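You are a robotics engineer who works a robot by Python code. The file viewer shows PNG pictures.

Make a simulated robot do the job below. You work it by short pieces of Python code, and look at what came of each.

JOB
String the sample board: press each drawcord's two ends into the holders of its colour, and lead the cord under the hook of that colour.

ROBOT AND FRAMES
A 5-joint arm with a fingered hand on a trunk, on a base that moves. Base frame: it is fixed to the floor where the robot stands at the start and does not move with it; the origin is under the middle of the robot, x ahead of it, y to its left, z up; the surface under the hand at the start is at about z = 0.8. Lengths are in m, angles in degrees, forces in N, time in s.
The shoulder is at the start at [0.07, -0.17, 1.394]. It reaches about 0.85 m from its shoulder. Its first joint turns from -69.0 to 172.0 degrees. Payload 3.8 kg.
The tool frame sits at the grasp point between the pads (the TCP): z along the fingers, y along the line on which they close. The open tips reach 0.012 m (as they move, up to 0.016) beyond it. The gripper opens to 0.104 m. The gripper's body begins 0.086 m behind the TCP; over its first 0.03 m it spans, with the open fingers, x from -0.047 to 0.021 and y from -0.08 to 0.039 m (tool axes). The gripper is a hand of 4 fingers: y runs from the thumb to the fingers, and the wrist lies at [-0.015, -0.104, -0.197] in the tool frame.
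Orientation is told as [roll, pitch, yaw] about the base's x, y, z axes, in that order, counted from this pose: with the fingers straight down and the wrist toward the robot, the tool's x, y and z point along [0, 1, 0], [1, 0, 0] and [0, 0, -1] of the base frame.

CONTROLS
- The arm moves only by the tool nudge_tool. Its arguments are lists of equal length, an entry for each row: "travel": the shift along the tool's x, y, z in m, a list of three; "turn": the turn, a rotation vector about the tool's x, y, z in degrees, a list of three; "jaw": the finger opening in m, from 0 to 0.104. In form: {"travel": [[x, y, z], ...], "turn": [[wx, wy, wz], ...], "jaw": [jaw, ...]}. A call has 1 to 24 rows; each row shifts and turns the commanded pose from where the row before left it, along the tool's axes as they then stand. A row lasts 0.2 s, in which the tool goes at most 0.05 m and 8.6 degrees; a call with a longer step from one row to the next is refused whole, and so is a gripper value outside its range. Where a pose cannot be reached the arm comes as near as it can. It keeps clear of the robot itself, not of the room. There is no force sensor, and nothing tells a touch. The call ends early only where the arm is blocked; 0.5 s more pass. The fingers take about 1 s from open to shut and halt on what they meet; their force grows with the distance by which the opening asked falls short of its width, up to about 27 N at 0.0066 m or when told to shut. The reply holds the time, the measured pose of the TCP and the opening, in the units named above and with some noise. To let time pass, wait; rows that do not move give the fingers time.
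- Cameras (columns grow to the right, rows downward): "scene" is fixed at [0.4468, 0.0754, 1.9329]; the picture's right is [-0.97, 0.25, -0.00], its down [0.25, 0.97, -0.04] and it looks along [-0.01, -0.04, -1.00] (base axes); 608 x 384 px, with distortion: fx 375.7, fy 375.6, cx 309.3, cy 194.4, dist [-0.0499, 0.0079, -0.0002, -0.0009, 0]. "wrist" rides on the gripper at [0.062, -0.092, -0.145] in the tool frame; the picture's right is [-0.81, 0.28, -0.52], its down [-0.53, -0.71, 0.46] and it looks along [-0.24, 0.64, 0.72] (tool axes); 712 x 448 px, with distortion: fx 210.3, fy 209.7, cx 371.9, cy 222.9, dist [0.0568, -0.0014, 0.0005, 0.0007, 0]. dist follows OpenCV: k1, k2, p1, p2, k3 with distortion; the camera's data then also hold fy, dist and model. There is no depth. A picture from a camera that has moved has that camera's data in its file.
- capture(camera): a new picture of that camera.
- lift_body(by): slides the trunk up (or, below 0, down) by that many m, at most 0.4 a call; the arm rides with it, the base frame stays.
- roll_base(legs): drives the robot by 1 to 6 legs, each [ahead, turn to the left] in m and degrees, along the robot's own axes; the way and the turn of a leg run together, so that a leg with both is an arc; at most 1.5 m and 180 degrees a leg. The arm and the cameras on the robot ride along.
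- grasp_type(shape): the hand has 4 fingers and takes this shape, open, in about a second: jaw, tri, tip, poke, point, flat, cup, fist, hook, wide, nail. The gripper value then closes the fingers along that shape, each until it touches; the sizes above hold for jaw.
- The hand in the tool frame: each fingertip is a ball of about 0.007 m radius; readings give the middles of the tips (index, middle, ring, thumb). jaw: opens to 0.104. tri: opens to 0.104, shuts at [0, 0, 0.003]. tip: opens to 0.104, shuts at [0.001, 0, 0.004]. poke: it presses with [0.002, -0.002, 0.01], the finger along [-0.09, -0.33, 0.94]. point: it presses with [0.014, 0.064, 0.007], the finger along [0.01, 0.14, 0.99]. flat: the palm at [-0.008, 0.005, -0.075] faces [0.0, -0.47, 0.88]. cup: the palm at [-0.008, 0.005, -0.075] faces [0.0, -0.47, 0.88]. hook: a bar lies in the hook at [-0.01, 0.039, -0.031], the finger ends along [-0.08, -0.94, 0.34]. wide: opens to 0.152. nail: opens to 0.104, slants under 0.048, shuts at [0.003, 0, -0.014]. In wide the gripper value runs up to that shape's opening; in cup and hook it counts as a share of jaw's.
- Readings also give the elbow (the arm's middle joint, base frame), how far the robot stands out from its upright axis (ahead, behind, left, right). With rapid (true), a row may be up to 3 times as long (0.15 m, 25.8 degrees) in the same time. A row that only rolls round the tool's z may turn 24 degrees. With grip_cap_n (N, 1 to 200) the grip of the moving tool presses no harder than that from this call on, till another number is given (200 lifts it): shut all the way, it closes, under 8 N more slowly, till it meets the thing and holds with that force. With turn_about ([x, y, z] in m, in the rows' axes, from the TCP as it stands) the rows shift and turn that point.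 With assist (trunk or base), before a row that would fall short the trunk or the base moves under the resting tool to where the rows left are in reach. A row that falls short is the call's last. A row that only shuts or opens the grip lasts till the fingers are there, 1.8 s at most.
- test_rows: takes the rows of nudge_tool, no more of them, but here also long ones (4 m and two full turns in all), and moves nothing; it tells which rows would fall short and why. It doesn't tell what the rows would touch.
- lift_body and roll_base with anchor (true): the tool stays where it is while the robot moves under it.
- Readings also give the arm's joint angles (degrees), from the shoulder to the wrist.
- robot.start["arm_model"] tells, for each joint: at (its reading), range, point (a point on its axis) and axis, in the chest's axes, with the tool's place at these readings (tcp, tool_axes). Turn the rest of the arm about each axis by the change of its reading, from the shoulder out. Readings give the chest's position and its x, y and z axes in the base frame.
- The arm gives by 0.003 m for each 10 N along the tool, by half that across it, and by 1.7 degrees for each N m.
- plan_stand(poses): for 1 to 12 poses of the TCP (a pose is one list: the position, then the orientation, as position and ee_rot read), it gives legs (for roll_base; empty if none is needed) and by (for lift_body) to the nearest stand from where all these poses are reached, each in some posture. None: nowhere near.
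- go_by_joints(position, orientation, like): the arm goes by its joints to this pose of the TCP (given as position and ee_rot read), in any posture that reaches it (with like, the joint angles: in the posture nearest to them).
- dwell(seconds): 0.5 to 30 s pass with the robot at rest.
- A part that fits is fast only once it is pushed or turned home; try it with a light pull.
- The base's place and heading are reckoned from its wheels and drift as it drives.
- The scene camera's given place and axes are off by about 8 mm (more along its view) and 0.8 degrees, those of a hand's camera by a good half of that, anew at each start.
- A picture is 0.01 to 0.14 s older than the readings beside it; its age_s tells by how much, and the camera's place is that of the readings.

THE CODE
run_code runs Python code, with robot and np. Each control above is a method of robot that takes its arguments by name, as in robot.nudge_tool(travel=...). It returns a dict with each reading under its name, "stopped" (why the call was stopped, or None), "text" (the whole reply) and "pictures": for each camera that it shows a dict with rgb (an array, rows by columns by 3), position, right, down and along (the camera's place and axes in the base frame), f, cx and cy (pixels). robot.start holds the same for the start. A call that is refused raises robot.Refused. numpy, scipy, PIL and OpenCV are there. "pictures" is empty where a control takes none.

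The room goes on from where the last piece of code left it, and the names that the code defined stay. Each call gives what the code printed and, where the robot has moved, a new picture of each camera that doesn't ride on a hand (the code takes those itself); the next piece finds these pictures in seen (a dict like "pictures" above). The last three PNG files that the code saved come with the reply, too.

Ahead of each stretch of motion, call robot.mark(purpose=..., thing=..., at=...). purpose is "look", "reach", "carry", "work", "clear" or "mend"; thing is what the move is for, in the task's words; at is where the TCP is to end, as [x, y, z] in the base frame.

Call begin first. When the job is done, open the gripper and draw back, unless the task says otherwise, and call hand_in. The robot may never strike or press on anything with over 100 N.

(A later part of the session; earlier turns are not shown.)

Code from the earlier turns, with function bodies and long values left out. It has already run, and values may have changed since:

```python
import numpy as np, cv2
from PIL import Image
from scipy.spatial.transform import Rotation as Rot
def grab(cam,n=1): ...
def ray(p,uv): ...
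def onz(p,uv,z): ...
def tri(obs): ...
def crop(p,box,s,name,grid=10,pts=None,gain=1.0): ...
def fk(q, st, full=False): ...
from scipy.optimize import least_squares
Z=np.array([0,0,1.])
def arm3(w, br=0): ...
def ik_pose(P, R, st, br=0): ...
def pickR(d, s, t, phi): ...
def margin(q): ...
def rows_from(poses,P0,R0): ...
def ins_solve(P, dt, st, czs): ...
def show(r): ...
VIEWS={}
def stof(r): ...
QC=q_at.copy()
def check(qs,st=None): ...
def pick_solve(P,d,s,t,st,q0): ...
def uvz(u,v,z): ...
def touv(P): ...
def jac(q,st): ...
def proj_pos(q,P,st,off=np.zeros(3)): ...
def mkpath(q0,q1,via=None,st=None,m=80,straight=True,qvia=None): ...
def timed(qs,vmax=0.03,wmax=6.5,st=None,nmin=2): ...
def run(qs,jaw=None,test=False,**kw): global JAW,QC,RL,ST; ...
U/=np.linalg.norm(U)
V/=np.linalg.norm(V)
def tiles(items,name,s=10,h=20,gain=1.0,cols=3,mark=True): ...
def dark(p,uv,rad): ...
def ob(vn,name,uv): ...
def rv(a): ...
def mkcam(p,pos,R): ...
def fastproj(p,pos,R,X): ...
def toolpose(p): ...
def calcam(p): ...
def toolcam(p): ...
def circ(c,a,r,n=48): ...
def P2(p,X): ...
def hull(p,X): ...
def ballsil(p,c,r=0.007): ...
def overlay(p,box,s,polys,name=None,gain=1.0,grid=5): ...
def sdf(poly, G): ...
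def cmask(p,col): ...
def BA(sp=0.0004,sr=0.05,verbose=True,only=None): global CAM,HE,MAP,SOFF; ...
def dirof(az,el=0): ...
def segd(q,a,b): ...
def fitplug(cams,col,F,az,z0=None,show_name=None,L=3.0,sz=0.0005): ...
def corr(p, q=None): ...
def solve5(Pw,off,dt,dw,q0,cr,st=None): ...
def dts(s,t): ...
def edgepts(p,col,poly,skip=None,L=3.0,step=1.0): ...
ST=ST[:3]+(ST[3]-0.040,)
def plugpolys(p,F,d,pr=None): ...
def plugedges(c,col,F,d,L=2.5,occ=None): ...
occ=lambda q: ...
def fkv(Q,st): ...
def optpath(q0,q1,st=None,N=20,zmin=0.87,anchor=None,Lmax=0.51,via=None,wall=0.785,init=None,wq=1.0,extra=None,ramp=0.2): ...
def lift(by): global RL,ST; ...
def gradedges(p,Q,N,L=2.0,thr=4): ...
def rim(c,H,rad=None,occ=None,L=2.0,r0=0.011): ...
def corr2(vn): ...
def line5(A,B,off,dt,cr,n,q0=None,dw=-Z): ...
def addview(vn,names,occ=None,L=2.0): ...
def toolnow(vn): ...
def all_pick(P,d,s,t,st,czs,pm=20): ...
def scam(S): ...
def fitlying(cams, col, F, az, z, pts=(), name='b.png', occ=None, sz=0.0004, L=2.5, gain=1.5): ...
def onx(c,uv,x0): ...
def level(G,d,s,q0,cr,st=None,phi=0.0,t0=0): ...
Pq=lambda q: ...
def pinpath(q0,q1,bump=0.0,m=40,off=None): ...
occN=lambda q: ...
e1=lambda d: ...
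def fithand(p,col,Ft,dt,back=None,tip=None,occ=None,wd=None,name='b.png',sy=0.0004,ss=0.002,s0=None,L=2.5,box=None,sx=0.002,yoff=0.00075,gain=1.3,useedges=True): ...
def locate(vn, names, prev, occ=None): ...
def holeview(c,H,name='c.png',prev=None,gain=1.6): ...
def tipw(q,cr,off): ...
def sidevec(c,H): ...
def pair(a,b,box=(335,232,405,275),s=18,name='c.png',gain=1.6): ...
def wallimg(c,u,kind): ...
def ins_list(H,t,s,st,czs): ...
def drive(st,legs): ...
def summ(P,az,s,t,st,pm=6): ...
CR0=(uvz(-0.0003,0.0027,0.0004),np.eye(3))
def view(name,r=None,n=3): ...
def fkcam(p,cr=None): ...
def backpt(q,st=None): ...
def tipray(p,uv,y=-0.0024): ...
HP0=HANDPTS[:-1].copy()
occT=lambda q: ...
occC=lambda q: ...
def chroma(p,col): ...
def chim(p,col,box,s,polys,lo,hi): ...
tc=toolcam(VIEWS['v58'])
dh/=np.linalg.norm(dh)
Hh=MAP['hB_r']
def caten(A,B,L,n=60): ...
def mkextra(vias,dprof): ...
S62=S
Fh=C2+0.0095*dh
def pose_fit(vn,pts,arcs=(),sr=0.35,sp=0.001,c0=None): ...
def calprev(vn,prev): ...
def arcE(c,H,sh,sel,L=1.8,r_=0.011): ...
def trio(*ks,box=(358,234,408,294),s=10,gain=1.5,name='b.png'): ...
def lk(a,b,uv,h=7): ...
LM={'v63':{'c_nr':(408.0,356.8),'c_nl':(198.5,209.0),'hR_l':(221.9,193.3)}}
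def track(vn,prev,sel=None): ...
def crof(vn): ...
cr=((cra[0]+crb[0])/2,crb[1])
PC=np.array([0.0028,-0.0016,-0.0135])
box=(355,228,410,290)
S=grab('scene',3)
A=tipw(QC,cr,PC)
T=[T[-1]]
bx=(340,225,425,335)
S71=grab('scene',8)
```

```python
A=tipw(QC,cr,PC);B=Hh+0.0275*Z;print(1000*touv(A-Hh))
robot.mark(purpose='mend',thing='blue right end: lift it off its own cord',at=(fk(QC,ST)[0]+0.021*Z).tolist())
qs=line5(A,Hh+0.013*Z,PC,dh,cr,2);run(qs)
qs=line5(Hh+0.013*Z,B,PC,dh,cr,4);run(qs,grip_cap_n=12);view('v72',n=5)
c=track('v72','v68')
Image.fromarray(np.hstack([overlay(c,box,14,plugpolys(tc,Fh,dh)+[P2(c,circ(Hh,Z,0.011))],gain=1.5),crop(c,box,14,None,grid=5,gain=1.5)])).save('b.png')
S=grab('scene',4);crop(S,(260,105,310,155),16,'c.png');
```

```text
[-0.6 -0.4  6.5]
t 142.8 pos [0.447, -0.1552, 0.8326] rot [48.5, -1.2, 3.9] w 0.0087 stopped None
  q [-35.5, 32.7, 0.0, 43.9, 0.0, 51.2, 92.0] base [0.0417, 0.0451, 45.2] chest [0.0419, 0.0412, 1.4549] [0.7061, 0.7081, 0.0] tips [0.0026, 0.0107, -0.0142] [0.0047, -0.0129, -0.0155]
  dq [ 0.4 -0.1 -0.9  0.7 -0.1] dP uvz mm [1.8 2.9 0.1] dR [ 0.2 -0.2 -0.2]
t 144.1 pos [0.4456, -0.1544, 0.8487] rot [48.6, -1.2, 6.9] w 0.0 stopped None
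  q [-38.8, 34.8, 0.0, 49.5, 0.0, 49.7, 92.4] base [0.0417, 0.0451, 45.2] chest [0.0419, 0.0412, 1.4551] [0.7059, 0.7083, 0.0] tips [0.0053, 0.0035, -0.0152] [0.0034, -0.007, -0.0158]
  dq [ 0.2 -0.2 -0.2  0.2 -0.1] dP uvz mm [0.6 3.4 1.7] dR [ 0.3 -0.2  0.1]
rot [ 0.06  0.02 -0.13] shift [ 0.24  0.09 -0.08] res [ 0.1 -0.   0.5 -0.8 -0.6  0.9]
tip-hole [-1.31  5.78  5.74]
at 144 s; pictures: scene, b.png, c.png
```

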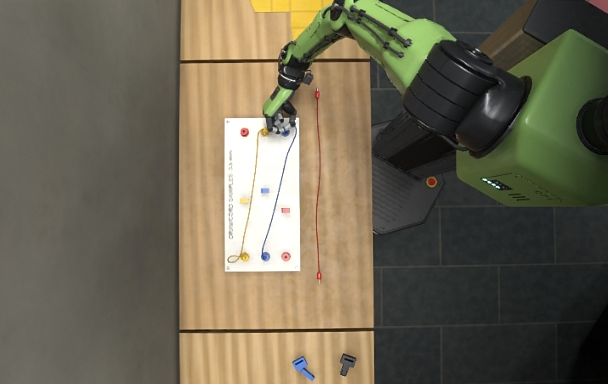

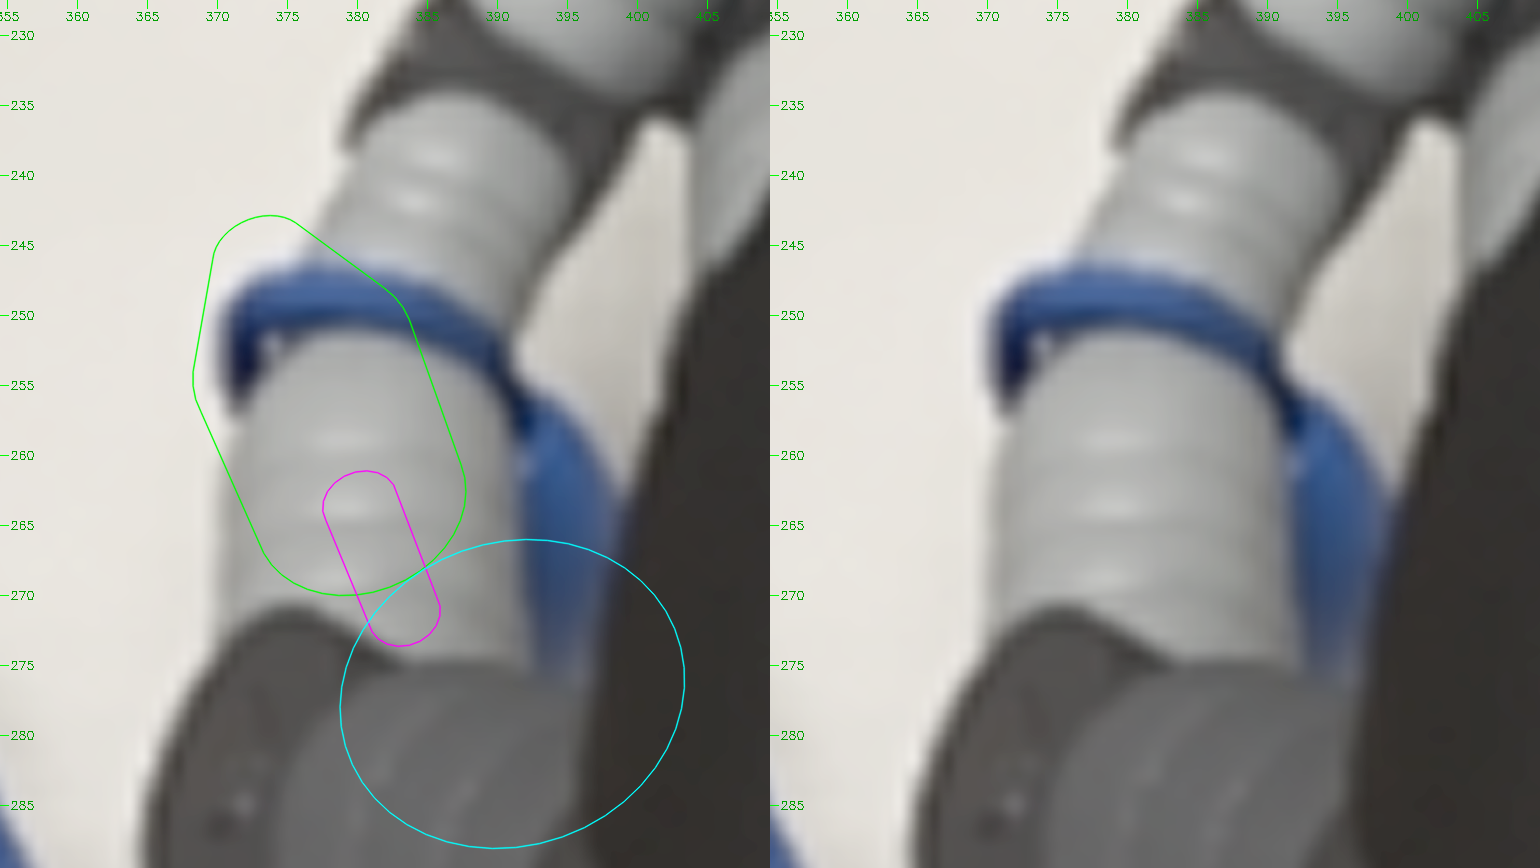

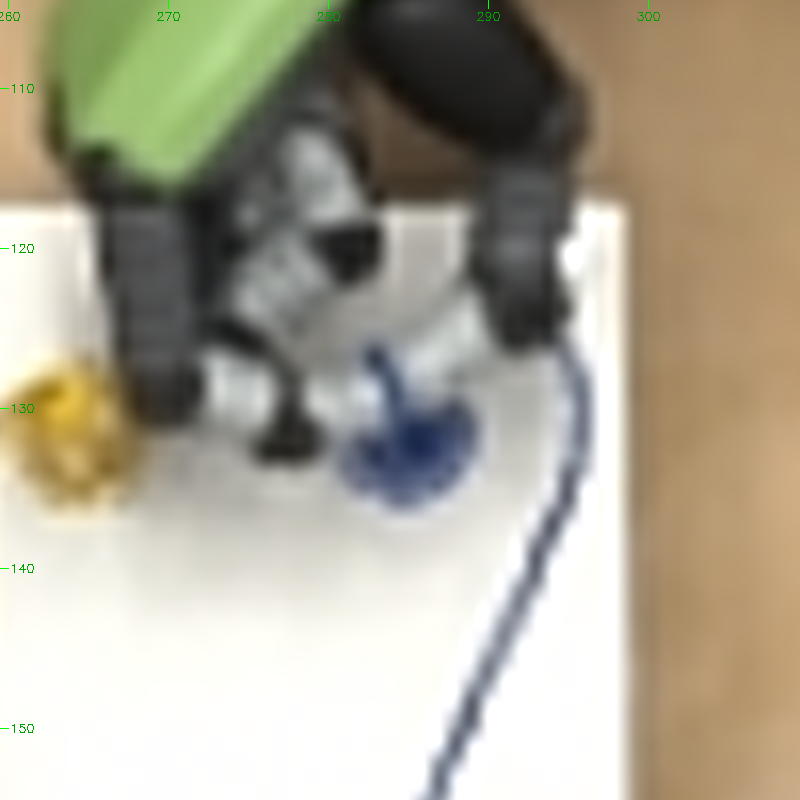

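```python
p0,R0_=fk(QC,ST);zh=R0_[:,2].copy();zh[2]=0;zh/=np.linalg.norm(zh);print(touv(zh))
A=tipw(QC,cr,PC);B=A-0.034*V+0.002*Z
qs=line5(A,B,PC,dh,cr,3)
robot.mark(purpose='look',thing='blue right end in its holder',at=fk(qs[-1],ST)[0].tolist())
run([QC]+qs,jaw=[0.024]*4,grip_cap_n=8);view('v73',n=8)
c=calcam(VIEWS['v73']);X,Y=P2(c,Hh+0.012*Z).round().astype(int);bx=(X-30,Y-35,X+30,Y+35)
Image.fromarray(np.hstack([overlay(c,bx,13,plugpolys(c,Hh,-Z)[:1]+[P2(c,circ(Hh,Z,0.011))],gain=1.5),crop(c,bx,13,None,grid=5,gain=1.5)])).save('b.png')
S73=grab('scene',8);crop(S73,(255,105,305,155),16,'c.png');
```

```text
[-0.351   0.9364  0.    ]
t 145.9 pos [0.4375, -0.1891, 0.8494] rot [48.4, -1.2, 6.2] w 0.0252 stopped None
  q [-38.1, 35.1, 0.0, 41.2, 0.0, 57.0, 93.0] base [0.0417, 0.0451, 45.2] chest [0.0421, 0.0407, 1.4551] [0.7061, 0.7081, 0.0001] tips [0.0021, 0.0199, -0.0137] [0.0033, -0.02, -0.0152]
  dq [ 0.2 -0.  -0.6  0.5 -0. ] dP uvz mm [1.4 1.7 0.4] dR [ 0.1 -0.2 -0.1]
at 146 s; pictures: scene, b.png, c.png
```

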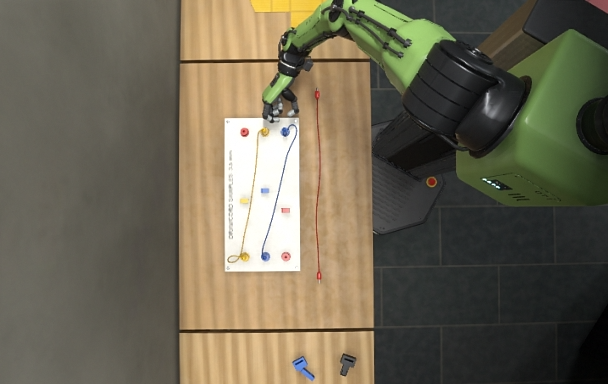

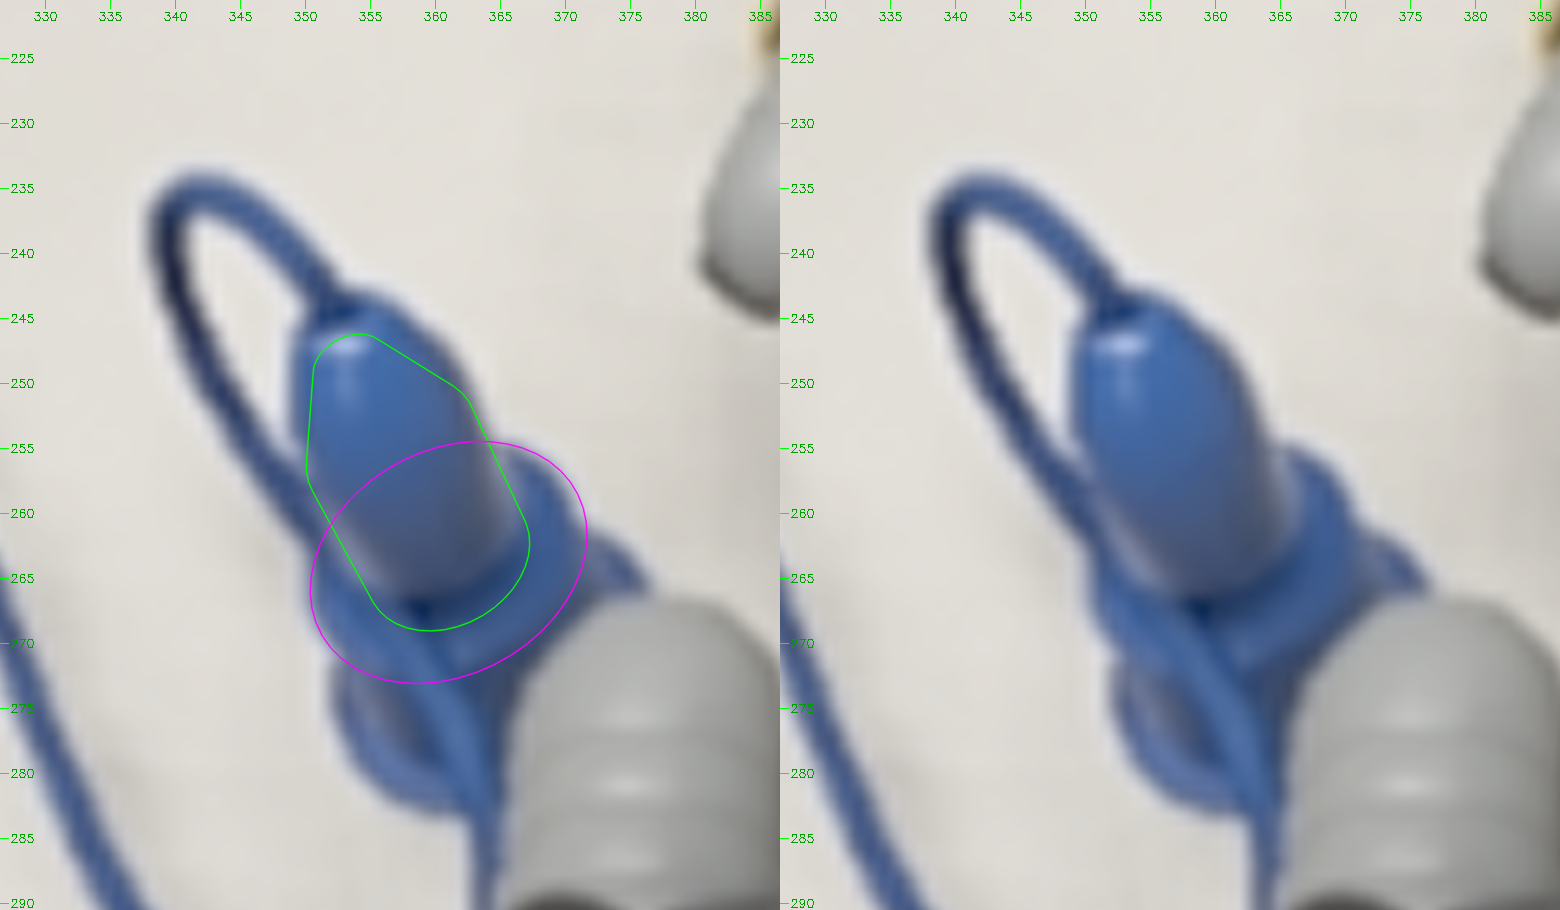

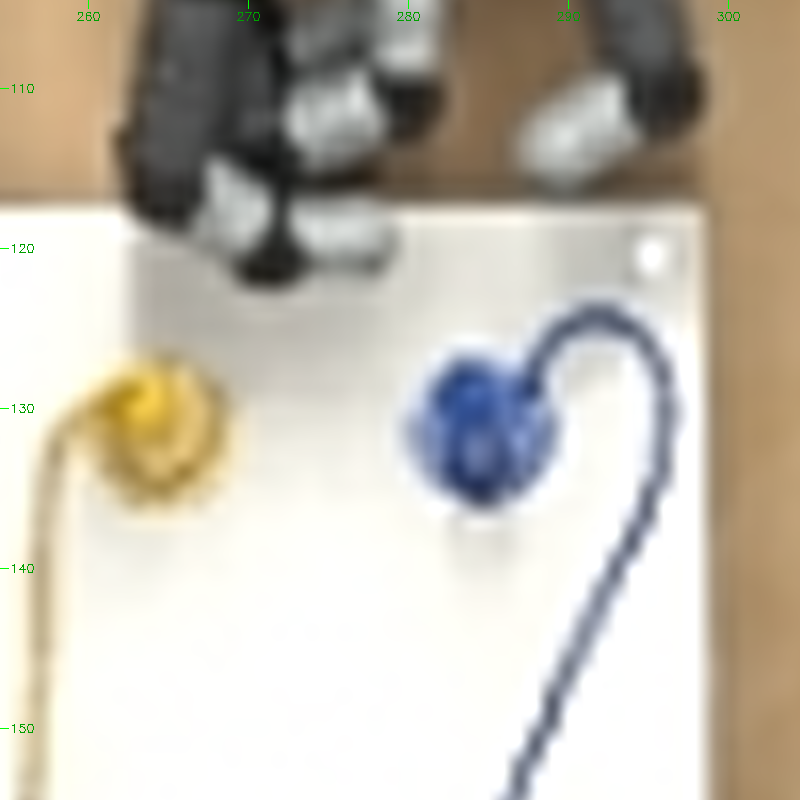

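```python
c=calcam(VIEWS['v73'])
E=arcE(c,Hh,[-0.6,-0.3],lambda Q:(Q[:,0]>365)&(Q[:,1]<259));print(len(E))
LM['v73']={n:lk('v72','v73',uv,9) for n,uv in LM['v72'].items()};print(LM['v73'],{n:P2(c,MAP[n]) for n in LM['v73']})
sc=scam(S73)
for a,b in [((341.5,235.2),(283.6,132.3)),((339.2,240),(284.0,134.0)),((342.8,250),(284.6,135.6)),((363,279),(288,128))]:
    X=tri([(c,a),(sc,b)]);print((1000*touv(X[0]-Hh)).round(1),X[1])
print(touv(onz(sc,(284.5,135.6),0.85)-Hh)*1000,touv(onz(sc,(284.5,131.6),0.817)-Hh)*1000)
# loop assumed in the vertical plane through the plug toward +v
def onplane(c,uv,P0,n):
    d=ray(c,uv);return c['position']+d*((P0-c['position'])@n)/(d@n)
for uv in [(352,244),(347,238.5),(342,235.2),(339.3,238),(340,244),(342.8,250),(346,255.5),(350,260.5)]:print(uv,(1000*touv(onplane(c,uv,Hh-0.001*U,U)-Hh)).round(1))
def postures(P,off,czs,yaws=np.arange(-60,121,5.),ts=np.arange(-30,46,5.),phs=np.arange(-30,31,1.),st=None):
    st=st or ST;out=[]
    for yw in yaws:
        for t in ts:
            R=pickR(dirof(np.radians(yw-90)),-1,t,phs)[None]
            for br in (0,1):
                q,res,E=ik_pose(P-(R@off),R,(st[0],st[1],st[2],np.asarray(czs)[:,None]),br)
                ok=(margin(q)>4)&(q[...,2]>18)&(E[...,2]>0.93);x=(res[:,:-1]*res[:,1:]<=0)&ok[:,:-1]&ok[:,1:]
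                for i,j in zip(*np.nonzero(x)):out.append((czs[i],yw,t,phs[j],q[i,j].round(0)))
    return out
TP=np.array([0.002,0,0.003])
o=postures(Hh+0.016*V+0.013*Z,TP,[1.455])
for x in o:
    if abs(x[3])<=12 and x[1]%10==0 and x[2]%10==0:print(x)
```

```text
20
{'c_nr': array([393.3494, 289.7275]), 'c_nl': array([199.3092, 207.15  ]), 'hR_l': array([221.1457, 192.2169])} {'c_nr': array([374.8217, 334.9923]), 'c_nl': array([199.3427, 207.5459]), 'hR_l': array([221.3394, 193.2923])}
[ 1.4 12.6 34.2] [array([-0.6,  0.4]), array([-0.2, -0.1])]
[-0.1 16.7 27.8] [array([ 0.1, -0.1]), array([0., 0.])]
[-1.1 18.6 12.6] [array([ 0.1, -0.1]), array([0., 0.])]
[-10.3  -8.4  -7.1] [array([-0.,  0.]), array([-0., -0.])]
[-0.9942 19.8286 19.5137] [  0.7263   1.2747 -13.4863]
(352, 244) [-1.  -3.2 32.6]
(347, 238.5) [-1.   0.3 38.3]
(342, 235.2) [-1.   5.7 40.3]
(339.3, 238) [-1.  13.  33.2]
(340, 244) [-1.  17.9 22.1]
(342.8, 250) [-1.  19.  12.2]
(346, 255.5) [-1.  18.8  3.2]
(350, 260.5) [-1.  16.3 -3.9]
(1.455, np.float64(-60.0), np.float64(-10.0), np.float64(-10.0), array([-40.,  32., 102., -73., 142.]))
(1.455, np.float64(-60.0), np.float64(0.0), np.float64(-3.0), array([-32.,  30.,  99., -87., 131.]))
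(1.455, np.float64(-60.0), np.float64(10.0), np.float64(1.0), array([-25.,  28.,  94., -97., 122.]))
(1.455, np.float64(-60.0), np.float64(20.0), np.float64(3.0), array([ -18.,   28.,   87., -104.,  113.]))
(1.455, np.float64(-60.0), np.float64(30.0), np.float64(4.0), array([ -12.,   27.,   77., -109.,  105.]))
(1.455, np.float64(-50.0), np.float64(-10.0), np.float64(-12.0), array([-43.,  35., 102., -65., 136.]))
(1.455, np.float64(-50.0), np.float64(0.0), np.float64(-6.0), array([-36.,  32., 101., -79., 125.]))
(1.455, np.float64(-50.0), np.float64(10.0), np.float64(-3.0), array([-29.,  30.,  97., -90., 116.]))
(1.455, np.float64(-50.0), np.float64(20.0), np.float64(-1.0), array([-22.,  29.,  91., -98., 106.]))
(1.455, np.float64(-50.0), np.float64(30.0), np.float64(-1.0), array([ -16.,   27.,   83., -104.,   98.]))
(1.455, np.float64(-50.0), np.float64(40.0), np.float64(-3.0), array([  -9.,   27.,   74., -108.,   88.]))
(1.455, np.float64(-40.0), np.float64(0.0), np.float64(-8.0), array([-39.,  34., 101., -72., 119.]))
(1.455, np.float64(-40.0), np.float64(10.0), np.float64(-5.0), array([-32.,  31.,  99., -84., 109.]))
(1.455, np.float64(-40.0), np.float64(20.0), np.float64(-5.0), array([-26.,  30.,  94., -93.,  99.]))
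(1.455, np.float64(-40.0), np.float64(30.0), np.float64(-6.0), array([-19.,  29.,  87., -99.,  90.]))
(1.455, np.float64(-40.0), np.float64(40.0), np.float64(-9.0), array([ -13.,   27.,   79., -104.,   80.]))
(1.455, np.float64(-30.0), np.float64(0.0), np.float64(-10.0), array([-42.,  36., 102., -65., 113.]))
(1.455, np.float64(-30.0), np.float64(10.0), np.float64(-8.0), array([-35.,  34., 100., -77., 102.]))
(1.455, np.float64(-30.0), np.float64(20.0), np.float64(-8.0), array([-29.,  31.,  96., -87.,  92.]))
(1.455, np.float64(-30.0), np.float64(30.0), np.float64(-10.0), array([-22.,  29.,  90., -94.,  82.]))
(1.455, np.float64(-20.0), np.float64(0.0), np.float64(-11.0), array([-44.,  38., 101., -59., 106.]))
(1.455, np.float64(-20.0), np.float64(10.0), np.float64(-9.0), array([-38.,  34., 101., -71.,  95.]))
(1.455, np.float64(-20.0), np.float64(20.0), np.float64(-10.0), array([-31.,  32.,  98., -82.,  85.]))
(1.455, np.float64(-10.0), np.float64(0.0), np.float64(-11.0), array([-45.,  39., 101., -53.,  99.]))
(1.455, np.float64(-10.0), np.float64(10.0), np.float64(-11.0), array([-40.,  36., 101., -65.,  88.]))
(1.455, np.float64(-10.0), np.float64(20.0), np.float64(-12.0), array([-33.,  33.,  99., -76.,  77.]))
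(1.455, np.float64(0.0), np.float64(0.0), np.float64(-11.0), array([-47.,  40., 100., -46.,  91.]))
(1.455, np.float64(0.0), np.float64(10.0), np.float64(-12.0), array([-42.,  37., 101., -60.,  81.]))
(1.455, np.float64(10.0), np.float64(-10.0), np.float64(-12.0), array([-51.,  44.,  95., -26.,  93.]))
(1.455, np.float64(10.0), np.float64(0.0), np.float64(-11.0), array([-48.,  42.,  99., -40.,  84.]))
(1.455, np.float64(10.0), np.float64(10.0), np.float64(-12.0), array([-43.,  38., 101., -54.,  73.]))
(1.455, np.float64(20.0), np.float64(-30.0), np.float64(-9.0), array([-50.,  43.,  78.,  11.,  95.]))
(1.455, np.float64(20.0), np.float64(-20.0), np.float64(-10.0), array([-52.,  45.,  87.,  -4.,  91.]))
(1.455, np.float64(20.0), np.float64(-10.0), np.float64(-10.0), array([-52.,  45.,  93., -19.,  85.]))
(1.455, np.float64(20.0), np.float64(0.0), np.float64(-11.0), array([-49.,  43.,  98., -34.,  76.]))
(1.455, np.float64(20.0), np.float64(10.0), np.float64(-12.0), array([-45.,  39., 101., -48.,  66.]))
(1.455, np.float64(30.0), np.float64(-30.0), np.float64(-1.0), array([-48.,  41.,  72.,  23.,  83.]))
(1.455, np.float64(30.0), np.float64(-20.0), np.float64(-5.0), array([-51.,  44.,  83.,   5.,  81.]))
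(1.455, np.float64(30.0), np.float64(-10.0), np.float64(-8.0), array([-52.,  45.,  91., -12.,  77.]))
(1.455, np.float64(30.0), np.float64(0.0), np.float64(-9.0), array([-50.,  44.,  97., -27.,  68.]))
(1.455, np.float64(30.0), np.float64(10.0), np.float64(-12.0), array([-46.,  40., 100., -41.,  58.]))
(1.455, np.float64(40.0), np.float64(-20.0), np.float64(1.0), array([-50.,  43.,  77.,  16.,  71.]))
(1.455, np.float64(40.0), np.float64(-10.0), np.float64(-4.0), array([-52.,  45.,  88.,  -3.,  68.]))
(1.455, np.float64(40.0), np.float64(0.0), np.float64(-7.0), array([-51.,  44.,  95., -19.,  61.]))
(1.455, np.float64(40.0), np.float64(10.0), np.float64(-11.0), array([-48.,  41.,  99., -34.,  51.]))
(1.455, np.float64(50.0), np.float64(-10.0), np.float64(2.0), array([-51.,  44.,  82.,  10.,  58.]))
(1.455, np.float64(50.0), np.float64(0.0), np.float64(-4.0), array([-52.,  45.,  92.,  -9.,  53.]))
(1.455, np.float64(50.0), np.float64(10.0), np.float64(-10.0), array([-49.,  43.,  98., -27.,  44.]))
(1.455, np.float64(60.0), np.float64(0.0), np.float64(1.0), array([-52.,  45.,  87.,   3.,  44.]))
(1.455, np.float64(60.0), np.float64(10.0), np.float64(-7.0), array([-51.,  43.,  96., -17.,  37.]))
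(1.455, np.float64(70.0), np.float64(10.0), np.float64(-3.0), array([-52.,  44.,  92.,  -5.,  30.]))
(1.455, np.float64(80.0), np.float64(10.0), np.float64(9.0), array([-51.,  42.,  80.,  20.,  22.]))
(1.455, np.float64(80.0), np.float64(20.0), np.float64(-10.0), array([-51.,  42.,  96., -15.,  12.]))
(1.455, np.float64(90.0), np.float64(20.0), np.float64(1.0), array([-52.,  43.,  87.,  10.,   7.]))
(1.455, np.float64(110.0), np.float64(40.0), np.float64(7.0), array([-48.,  36.,  71.,  38., -21.]))
at 146 s; pictures: none, as the robot has not moved
```

```python
TP=np.array([0.001,0,0.0035])
def solveY(P,off,yaw,t,q0,cr=CR0,st=None):
    # position of off, yaw of the pinch axis and sideways tilt t; the roll is left free
    st=st or ST;d=dirof(np.radians(yaw-90))
    def f(x):
        p,R=fk(x[:5],st);return np.r_[p+cr[0]+R@off-P,0.2*Rot.from_matrix(R.T@pickR(d,-1,t,x[5])).as_rotvec()]
    s=least_squares(f,np.r_[q0,0],x_scale=50,xtol=1e-12,ftol=1e-14,gtol=1e-14)
    if np.linalg.norm(s.fun)>2e-4 or margin(s.x[:5])<2:print('WARN',s.fun,s.x)
    return s.x[:5],s.x[5]
PL=Hh+uvz(-0.001,0.0182,0.0165)
qg,ph=solveY(PL,TP,20,5,np.array([-48,42,99,-40,72.]));print(qg,ph)
qh,ph=solveY(PL+0.05*Z,TP,20,5,qg);print(qh,ph)
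HANDPTS=HP0
PATH=optpath(QC,qh,zmin=0.895,ramp=0.3,via=[(0.3,(0.465,-0.085,0.895),[100,150,100])])
qs=timed(PATH,vmax=0.03,wmax=8)
print(np.c_[qs.round(0),check(qs).round(3)]);print(run(qs,test=True))
```

```text
[-47.9089  41.461  100.8332 -41.2811  71.6751] -10.795925995844645
[-56.5372  52.9732 111.6475 -46.2475  84.769 ] -11.113876176466293
[[-41.     37.     46.     55.     92.      0.469  -0.077   0.856   0.538   0.851   0.307   1.23    0.432   0.978]
 [-46.     40.     53.     50.     91.      0.468  -0.082   0.869   0.542   0.867   0.317   1.254   0.444   1.001]
 [-52.     45.     62.     44.     89.      0.467  -0.084   0.883   0.546   0.884   0.333   1.285   0.46    1.03 ]
 [-57.     50.     71.     36.     88.      0.468  -0.08    0.892   0.55    0.896   0.354   1.312   0.473   1.054]
 [-59.     54.     78.     28.     87.      0.472  -0.069   0.895   0.554   0.898   0.37    1.329   0.48    1.069]
 [-61.     57.     83.     19.     86.      0.475  -0.056   0.894   0.557   0.897   0.382   1.338   0.481   1.079]
 [-61.     59.     89.     10.     85.      0.478  -0.044   0.894   0.559   0.896   0.39    1.343   0.477   1.087]
 [-61.     60.     93.      1.     85.      0.48   -0.035   0.894   0.559   0.895   0.395   1.346   0.471   1.094]
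 [-61.     60.     98.     -8.     85.      0.48   -0.03    0.894   0.557   0.895   0.396   1.347   0.461   1.1  ]
 [-61.     59.    102.    -17.     85.      0.479  -0.028   0.894   0.553   0.895   0.394   1.345   0.45    1.104]
 [-60.     58.    105.    -26.     85.      0.477  -0.028   0.895   0.549   0.896   0.388   1.339   0.437   1.108]
 [-59.     56.    108.    -35.     85.      0.475  -0.029   0.897   0.543   0.897   0.38    1.331   0.425   1.111]
 [-57.     54.    111.    -42.     85.      0.472  -0.031   0.899   0.538   0.899   0.372   1.323   0.415   1.113]
 [-57.     53.    112.    -46.     85.      0.471  -0.032   0.9     0.535   0.9     0.367   1.318   0.41    1.114]]
every row is in reach
at 146 s; pictures: scene
```

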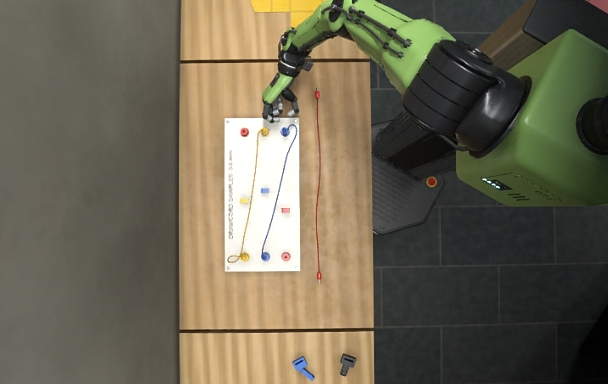

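```python
robot.mark(purpose='mend',thing='blue drawcord: pull the loop out from under the plug',at=fk(qg,ST)[0].tolist())
run(qs)
r=robot.grasp_type(shape='tip');RL=r;JAW=0.104;show(r);print(r['fingertips'])
q1,ph=solveY(PL+0.036*Z,TP,20,5,QC)
run([(QC+q1)/2,q1,q1],jaw=[0.06,0.026,0.026]);view('v74',n=5);print(RL['fingertips'])
c=calcam(VIEWS['v74'])
Image.fromarray(cv2.resize(VIEWS['v74']['rgb'],None,fx=2,fy=2,interpolation=cv2.INTER_CUBIC)).save('a.png')
X,Y=P2(c,Hh+0.02*Z).round().astype(int);bx=(X-45,Y-50,X+35,Y+30)
overlay(c,bx,12,plugpolys(c,Hh+0.0033*Z,-Z)[:1]+[P2(c,circ(Hh,Z,0.011)),P2(c,circ(PL,Z,0.00175))],gain=1.5,name='b.png');
```

```text
t 148.9 pos [0.4481, -0.1485, 0.8999] rot [-5.1, 11.2, 5.4] w 0.0252 stopped None
  q [-56.7, 53.0, 0.0, 111.7, 0.0, -46.2, 84.8] base [0.0417, 0.0451, 45.2] chest [0.0421, 0.041, 1.4553] [0.7061, 0.7081, 0.0] tips [0.0021, 0.0199, -0.0137] [0.0033, -0.02, -0.0152]
  dq [-0.2  0.   0.1  0.   0. ] dP uvz mm [-0.1  1.3 -0.2] dR [-0.1  0.1 -0. ]
t 149.8 pos [0.4483, -0.1486, 0.8999] rot [-5.0, 11.1, 5.6] w 0.0916 stopped None
  q [-56.7, 53.1, 0.0, 111.6, 0.0, -46.1, 84.8] base [0.0417, 0.0451, 45.2] chest [0.0421, 0.0408, 1.4553] [0.7061, 0.7081, 0.0] tips [-0.0001, 0.0571, 0.0031] [0.0012, -0.0591, 0.0016]
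[[-0.0001, 0.0571, 0.0031], [-0.009, -0.0046, -0.0467], [-0.0253, -0.0067, -0.0554], [0.0012, -0.0591, 0.0016]]
t 150.9 pos [0.4482, -0.1479, 0.8862] rot [-4.9, 11.0, 5.6] w 0.0371 stopped None
  q [-53.9, 48.9, 0.0, 108.8, 0.0, -45.0, 80.1] base [0.0417, 0.0451, 45.2] chest [0.0423, 0.0409, 1.4553] [0.7061, 0.7081, -0.0001] tips [-0.001, 0.0251, 0.0043] [0.0004, -0.0256, 0.0032]
  dq [-0.  -0.2  0.   0.  -0.3] dP uvz mm [-0.1  1.9  0.1] dR [0.1 0.1 0.2]
[[-0.001, 0.0251, 0.0043], [-0.0087, -0.0045, -0.0476], [-0.0253, -0.0067, -0.0554], [0.0004, -0.0256, 0.0032]]
at 151 s; pictures: scene, a.png, b.png
```

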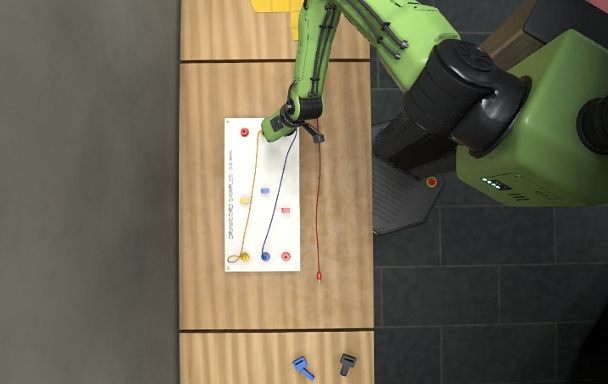

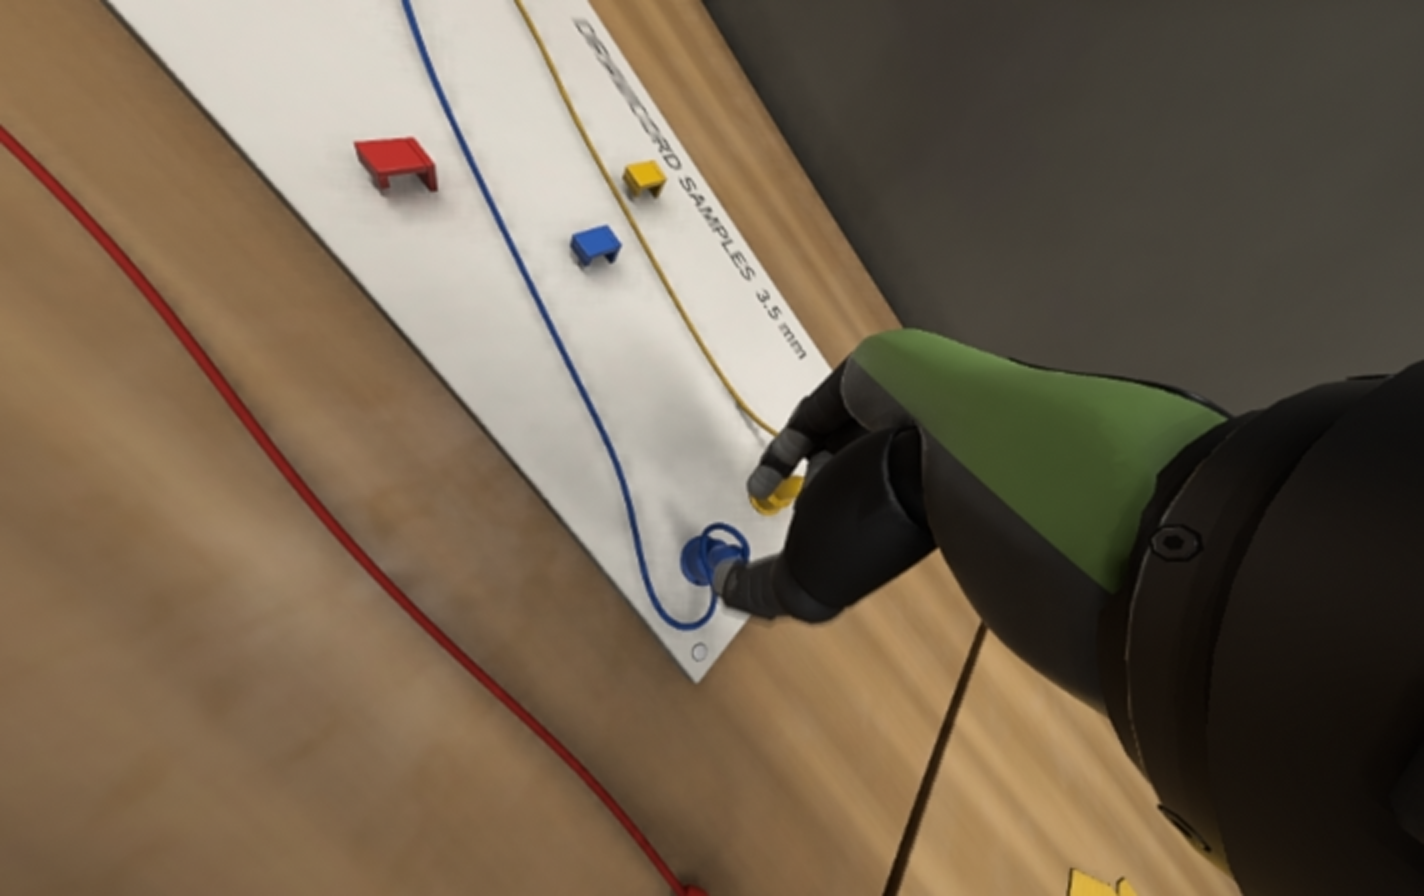

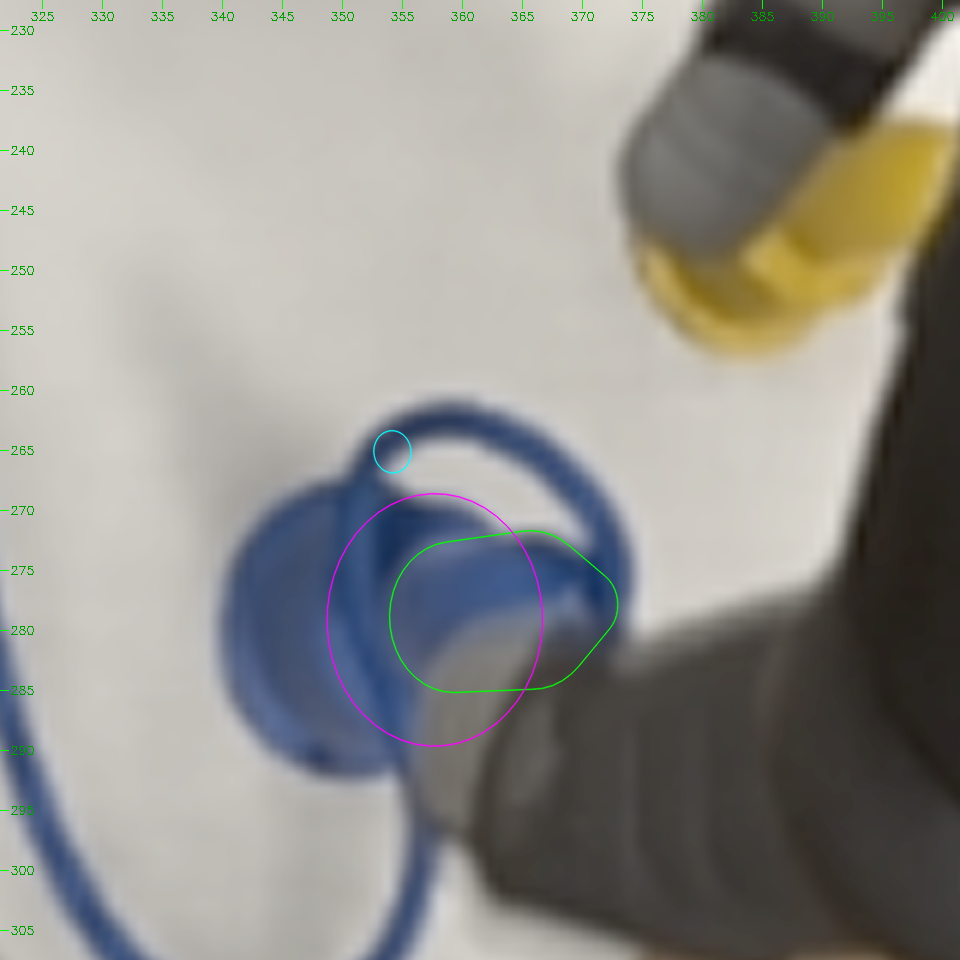

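```python
TP=np.array([0.0,0,0.0037])
qg,ph=solveY(PL+0.0005*V,TP,20,5,QC)
qs=timed(pinpath(QC,qg,off=TP),vmax=0.01,nmin=3)
run(qs,jaw=[0.022]*len(qs));view('v75',n=3)
run([QC],jaw=0.0,grip_cap_n=8);view('v76',n=3)
box=(345,232,410,300)
Image.fromarray(np.hstack([crop(VIEWS[k],box,12,None,grid=5,gain=1.7) for k in ('v75','v76')])).save('b.png')
```

```text
t 152.4 pos [0.4484, -0.1478, 0.8506] rot [-5.0, 10.9, 5.6] w 0.0192 stopped None
  q [-47.8, 41.2, 0.0, 100.7, 0.0, -41.2, 71.2] base [0.0417, 0.0451, 45.2] chest [0.0421, 0.0409, 1.4553] [0.7061, 0.7081, 0.0] tips [0.0012, 0.0173, 0.0045] [-0.0007, -0.0186, 0.0047]
  dq [-0.1 -0.1 -0.3  0.3 -0.3] dP uvz mm [0.4 0.6 0.4] dR [-0.   0.1  0.2]
t 153.5 pos [0.4487, -0.1477, 0.8508] rot [-5.0, 10.9, 5.6] w 0.0 stopped None
  q [-47.8, 41.3, 0.0, 100.7, 0.0, -41.3, 71.3] base [0.0417, 0.0451, 45.2] chest [0.0421, 0.0409, 1.4553] [0.7061, 0.7081, 0.0] tips [0.0014, 0.007, 0.0045] [-0.0003, -0.0065, 0.0026]
  dq [-0.1 -0.  -0.3  0.2 -0.2] dP uvz mm [0.7 0.8 0.6] dR [-0.   0.1  0.2]
at 154 s; pictures: scene, b.png
```

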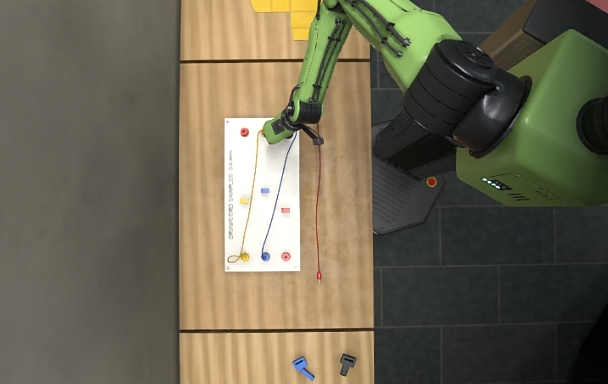

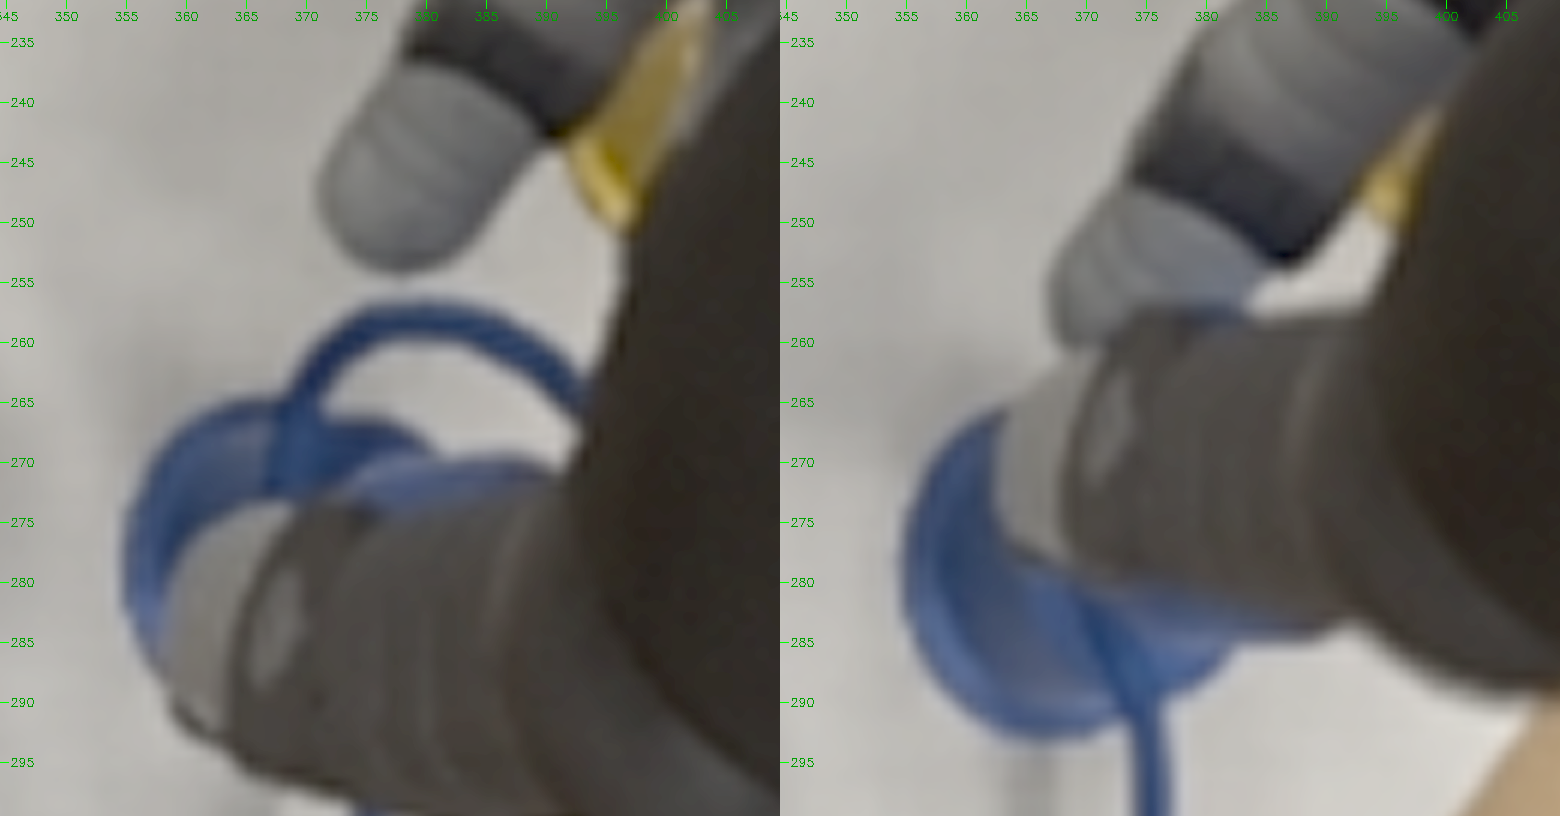

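```python
pts=[uvz(-0.008,0.0195,0.019),uvz(-0.016,0.019,0.021),uvz(-0.023,0.017,0.023),uvz(-0.029,0.013,0.024)]
qs=[];q=QC
for p_ in pts:q,ph=solveY(Hh+p_,TP,20,5,q);qs.append(q)
run(qs);view('v77',n=4)
box=(335,225,425,325)
crop(VIEWS['v77'],box,10,'b.png',grid=5,gain=1.7)
S=grab('scene',4);crop(S,(255,105,315,165),14,'c.png');
```

```text
t 155.0 pos [0.4208, -0.1439, 0.8574] rot [-4.7, 12.9, 5.6] w 0.0 stopped None
  q [-51.0, 40.8, 0.0, 105.0, 0.0, -43.5, 71.9] base [0.0417, 0.0451, 45.2] chest [0.0422, 0.0407, 1.4553] [0.7061, 0.7081, 0.0001] tips [0.0013, 0.0069, 0.0038] [0.0002, -0.0041, 0.0026]
  dq [-0.  -0.  -0.3  0.5 -0.1] dP uvz mm [ 0.6  3.1 -0.3] dR [ 0.3 -0.   0.1]
at 155 s; pictures: scene, b.png, c.png
```

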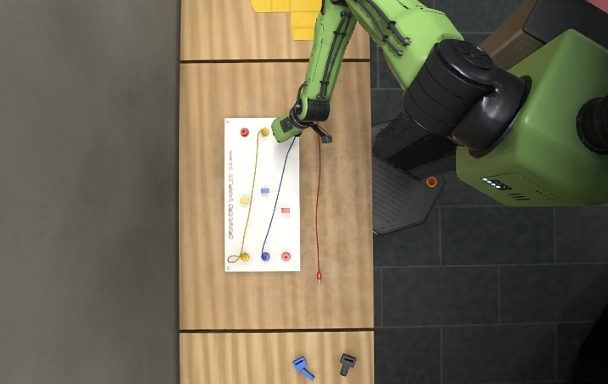

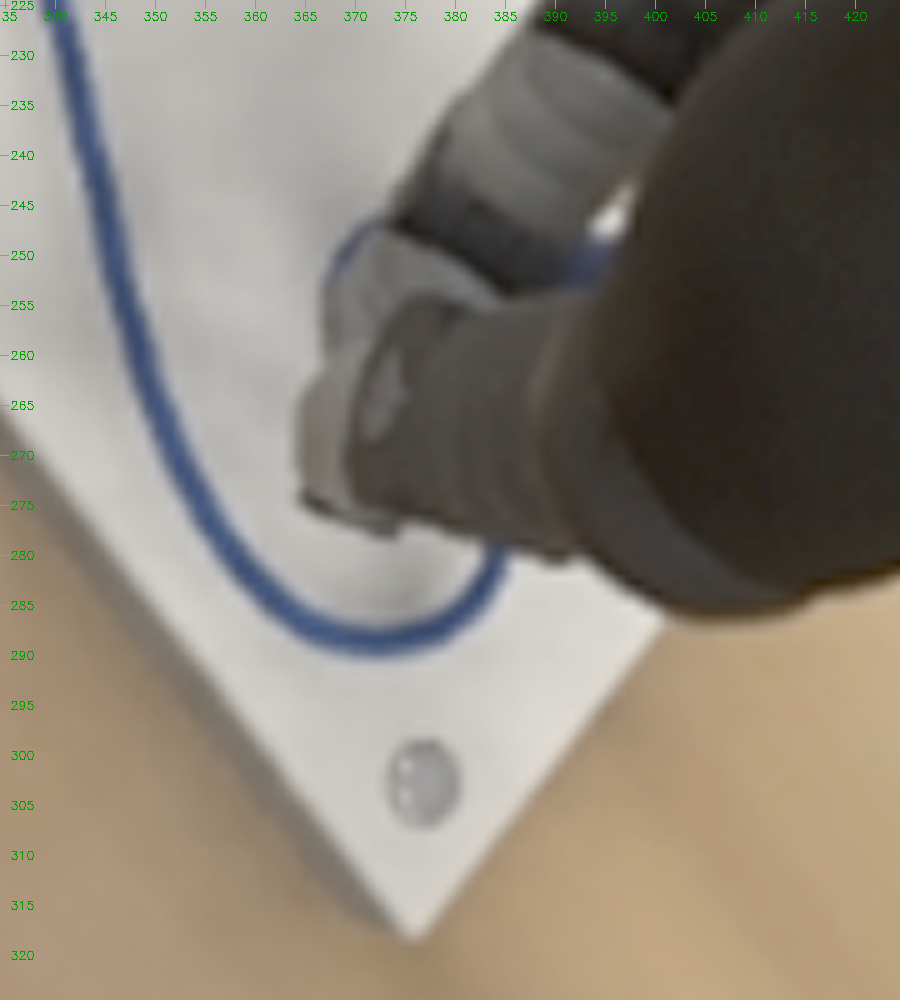

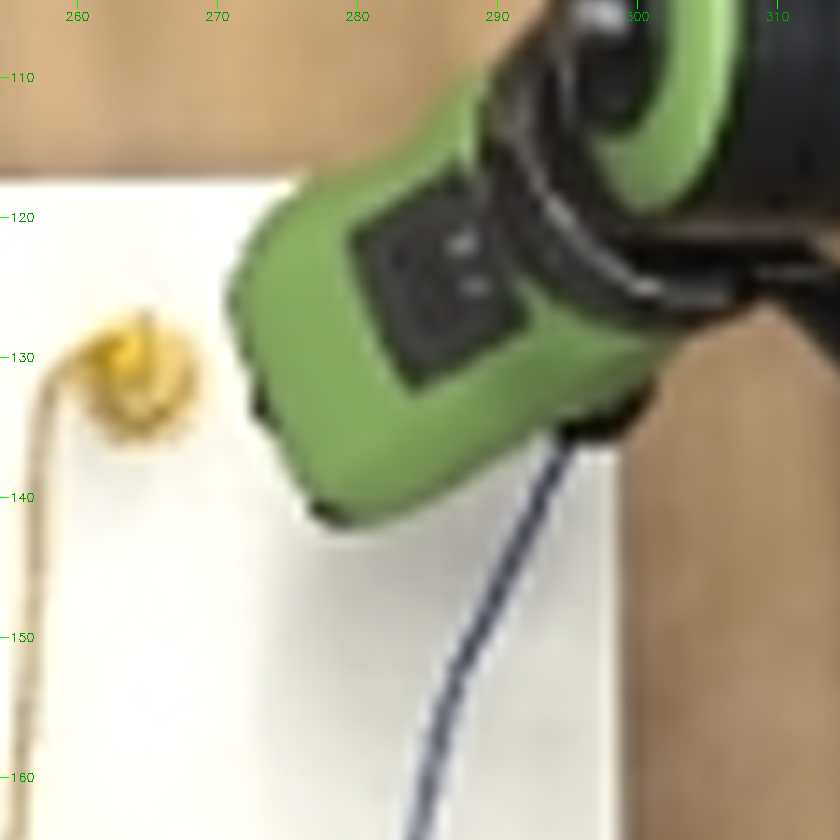

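```python
pts=[uvz(-0.029,0.014,0.034),uvz(-0.026,0.016,0.048),uvz(-0.014,0.017,0.057),uvz(-0.002,0.016,0.058)]
qs=[];q=QC
for p_ in pts:q,ph=solveY(Hh+p_,TP,20,5,q);qs.append(q)
run([QC]+qs,jaw=[0.014,0.02,0.028,0.036,0.04]);view('v78',n=5)
c=calcam(VIEWS['v78']);X,Y=P2(c,Hh+0.02*Z).round().astype(int);bx=(X-45,Y-35,X+25,Y+45)
Image.fromarray(np.hstack([overlay(c,bx,11,plugpolys(c,Hh+0.0033*Z,-Z)[:1]+[P2(c,circ(Hh,Z,0.011)),P2(c,circ(Hh-0.0135*Z,Z,0.0138))],gain=1.6),crop(c,bx,11,None,grid=5,gain=1.6)])).save('b.png')
```

```text
t 157.0 pos [0.4473, -0.148, 0.8925] rot [-4.7, 11.2, 5.6] w 0.0396 stopped None
  q [-55.5, 51.0, 0.0, 109.9, 0.0, -44.9, 82.6] base [0.0417, 0.0451, 45.2] chest [0.0419, 0.0401, 1.4558] [0.7061, 0.7081, -0.0001] tips [-0.0005, 0.0274, 0.0038] [0.0006, -0.0274, 0.0032]
  dq [-0.3  0.3 -0.1  0.6  0.4] dP uvz mm [0.4 2.8 0.8] dR [0.3 0.1 0.1]
at 157 s; pictures: scene, b.png
```

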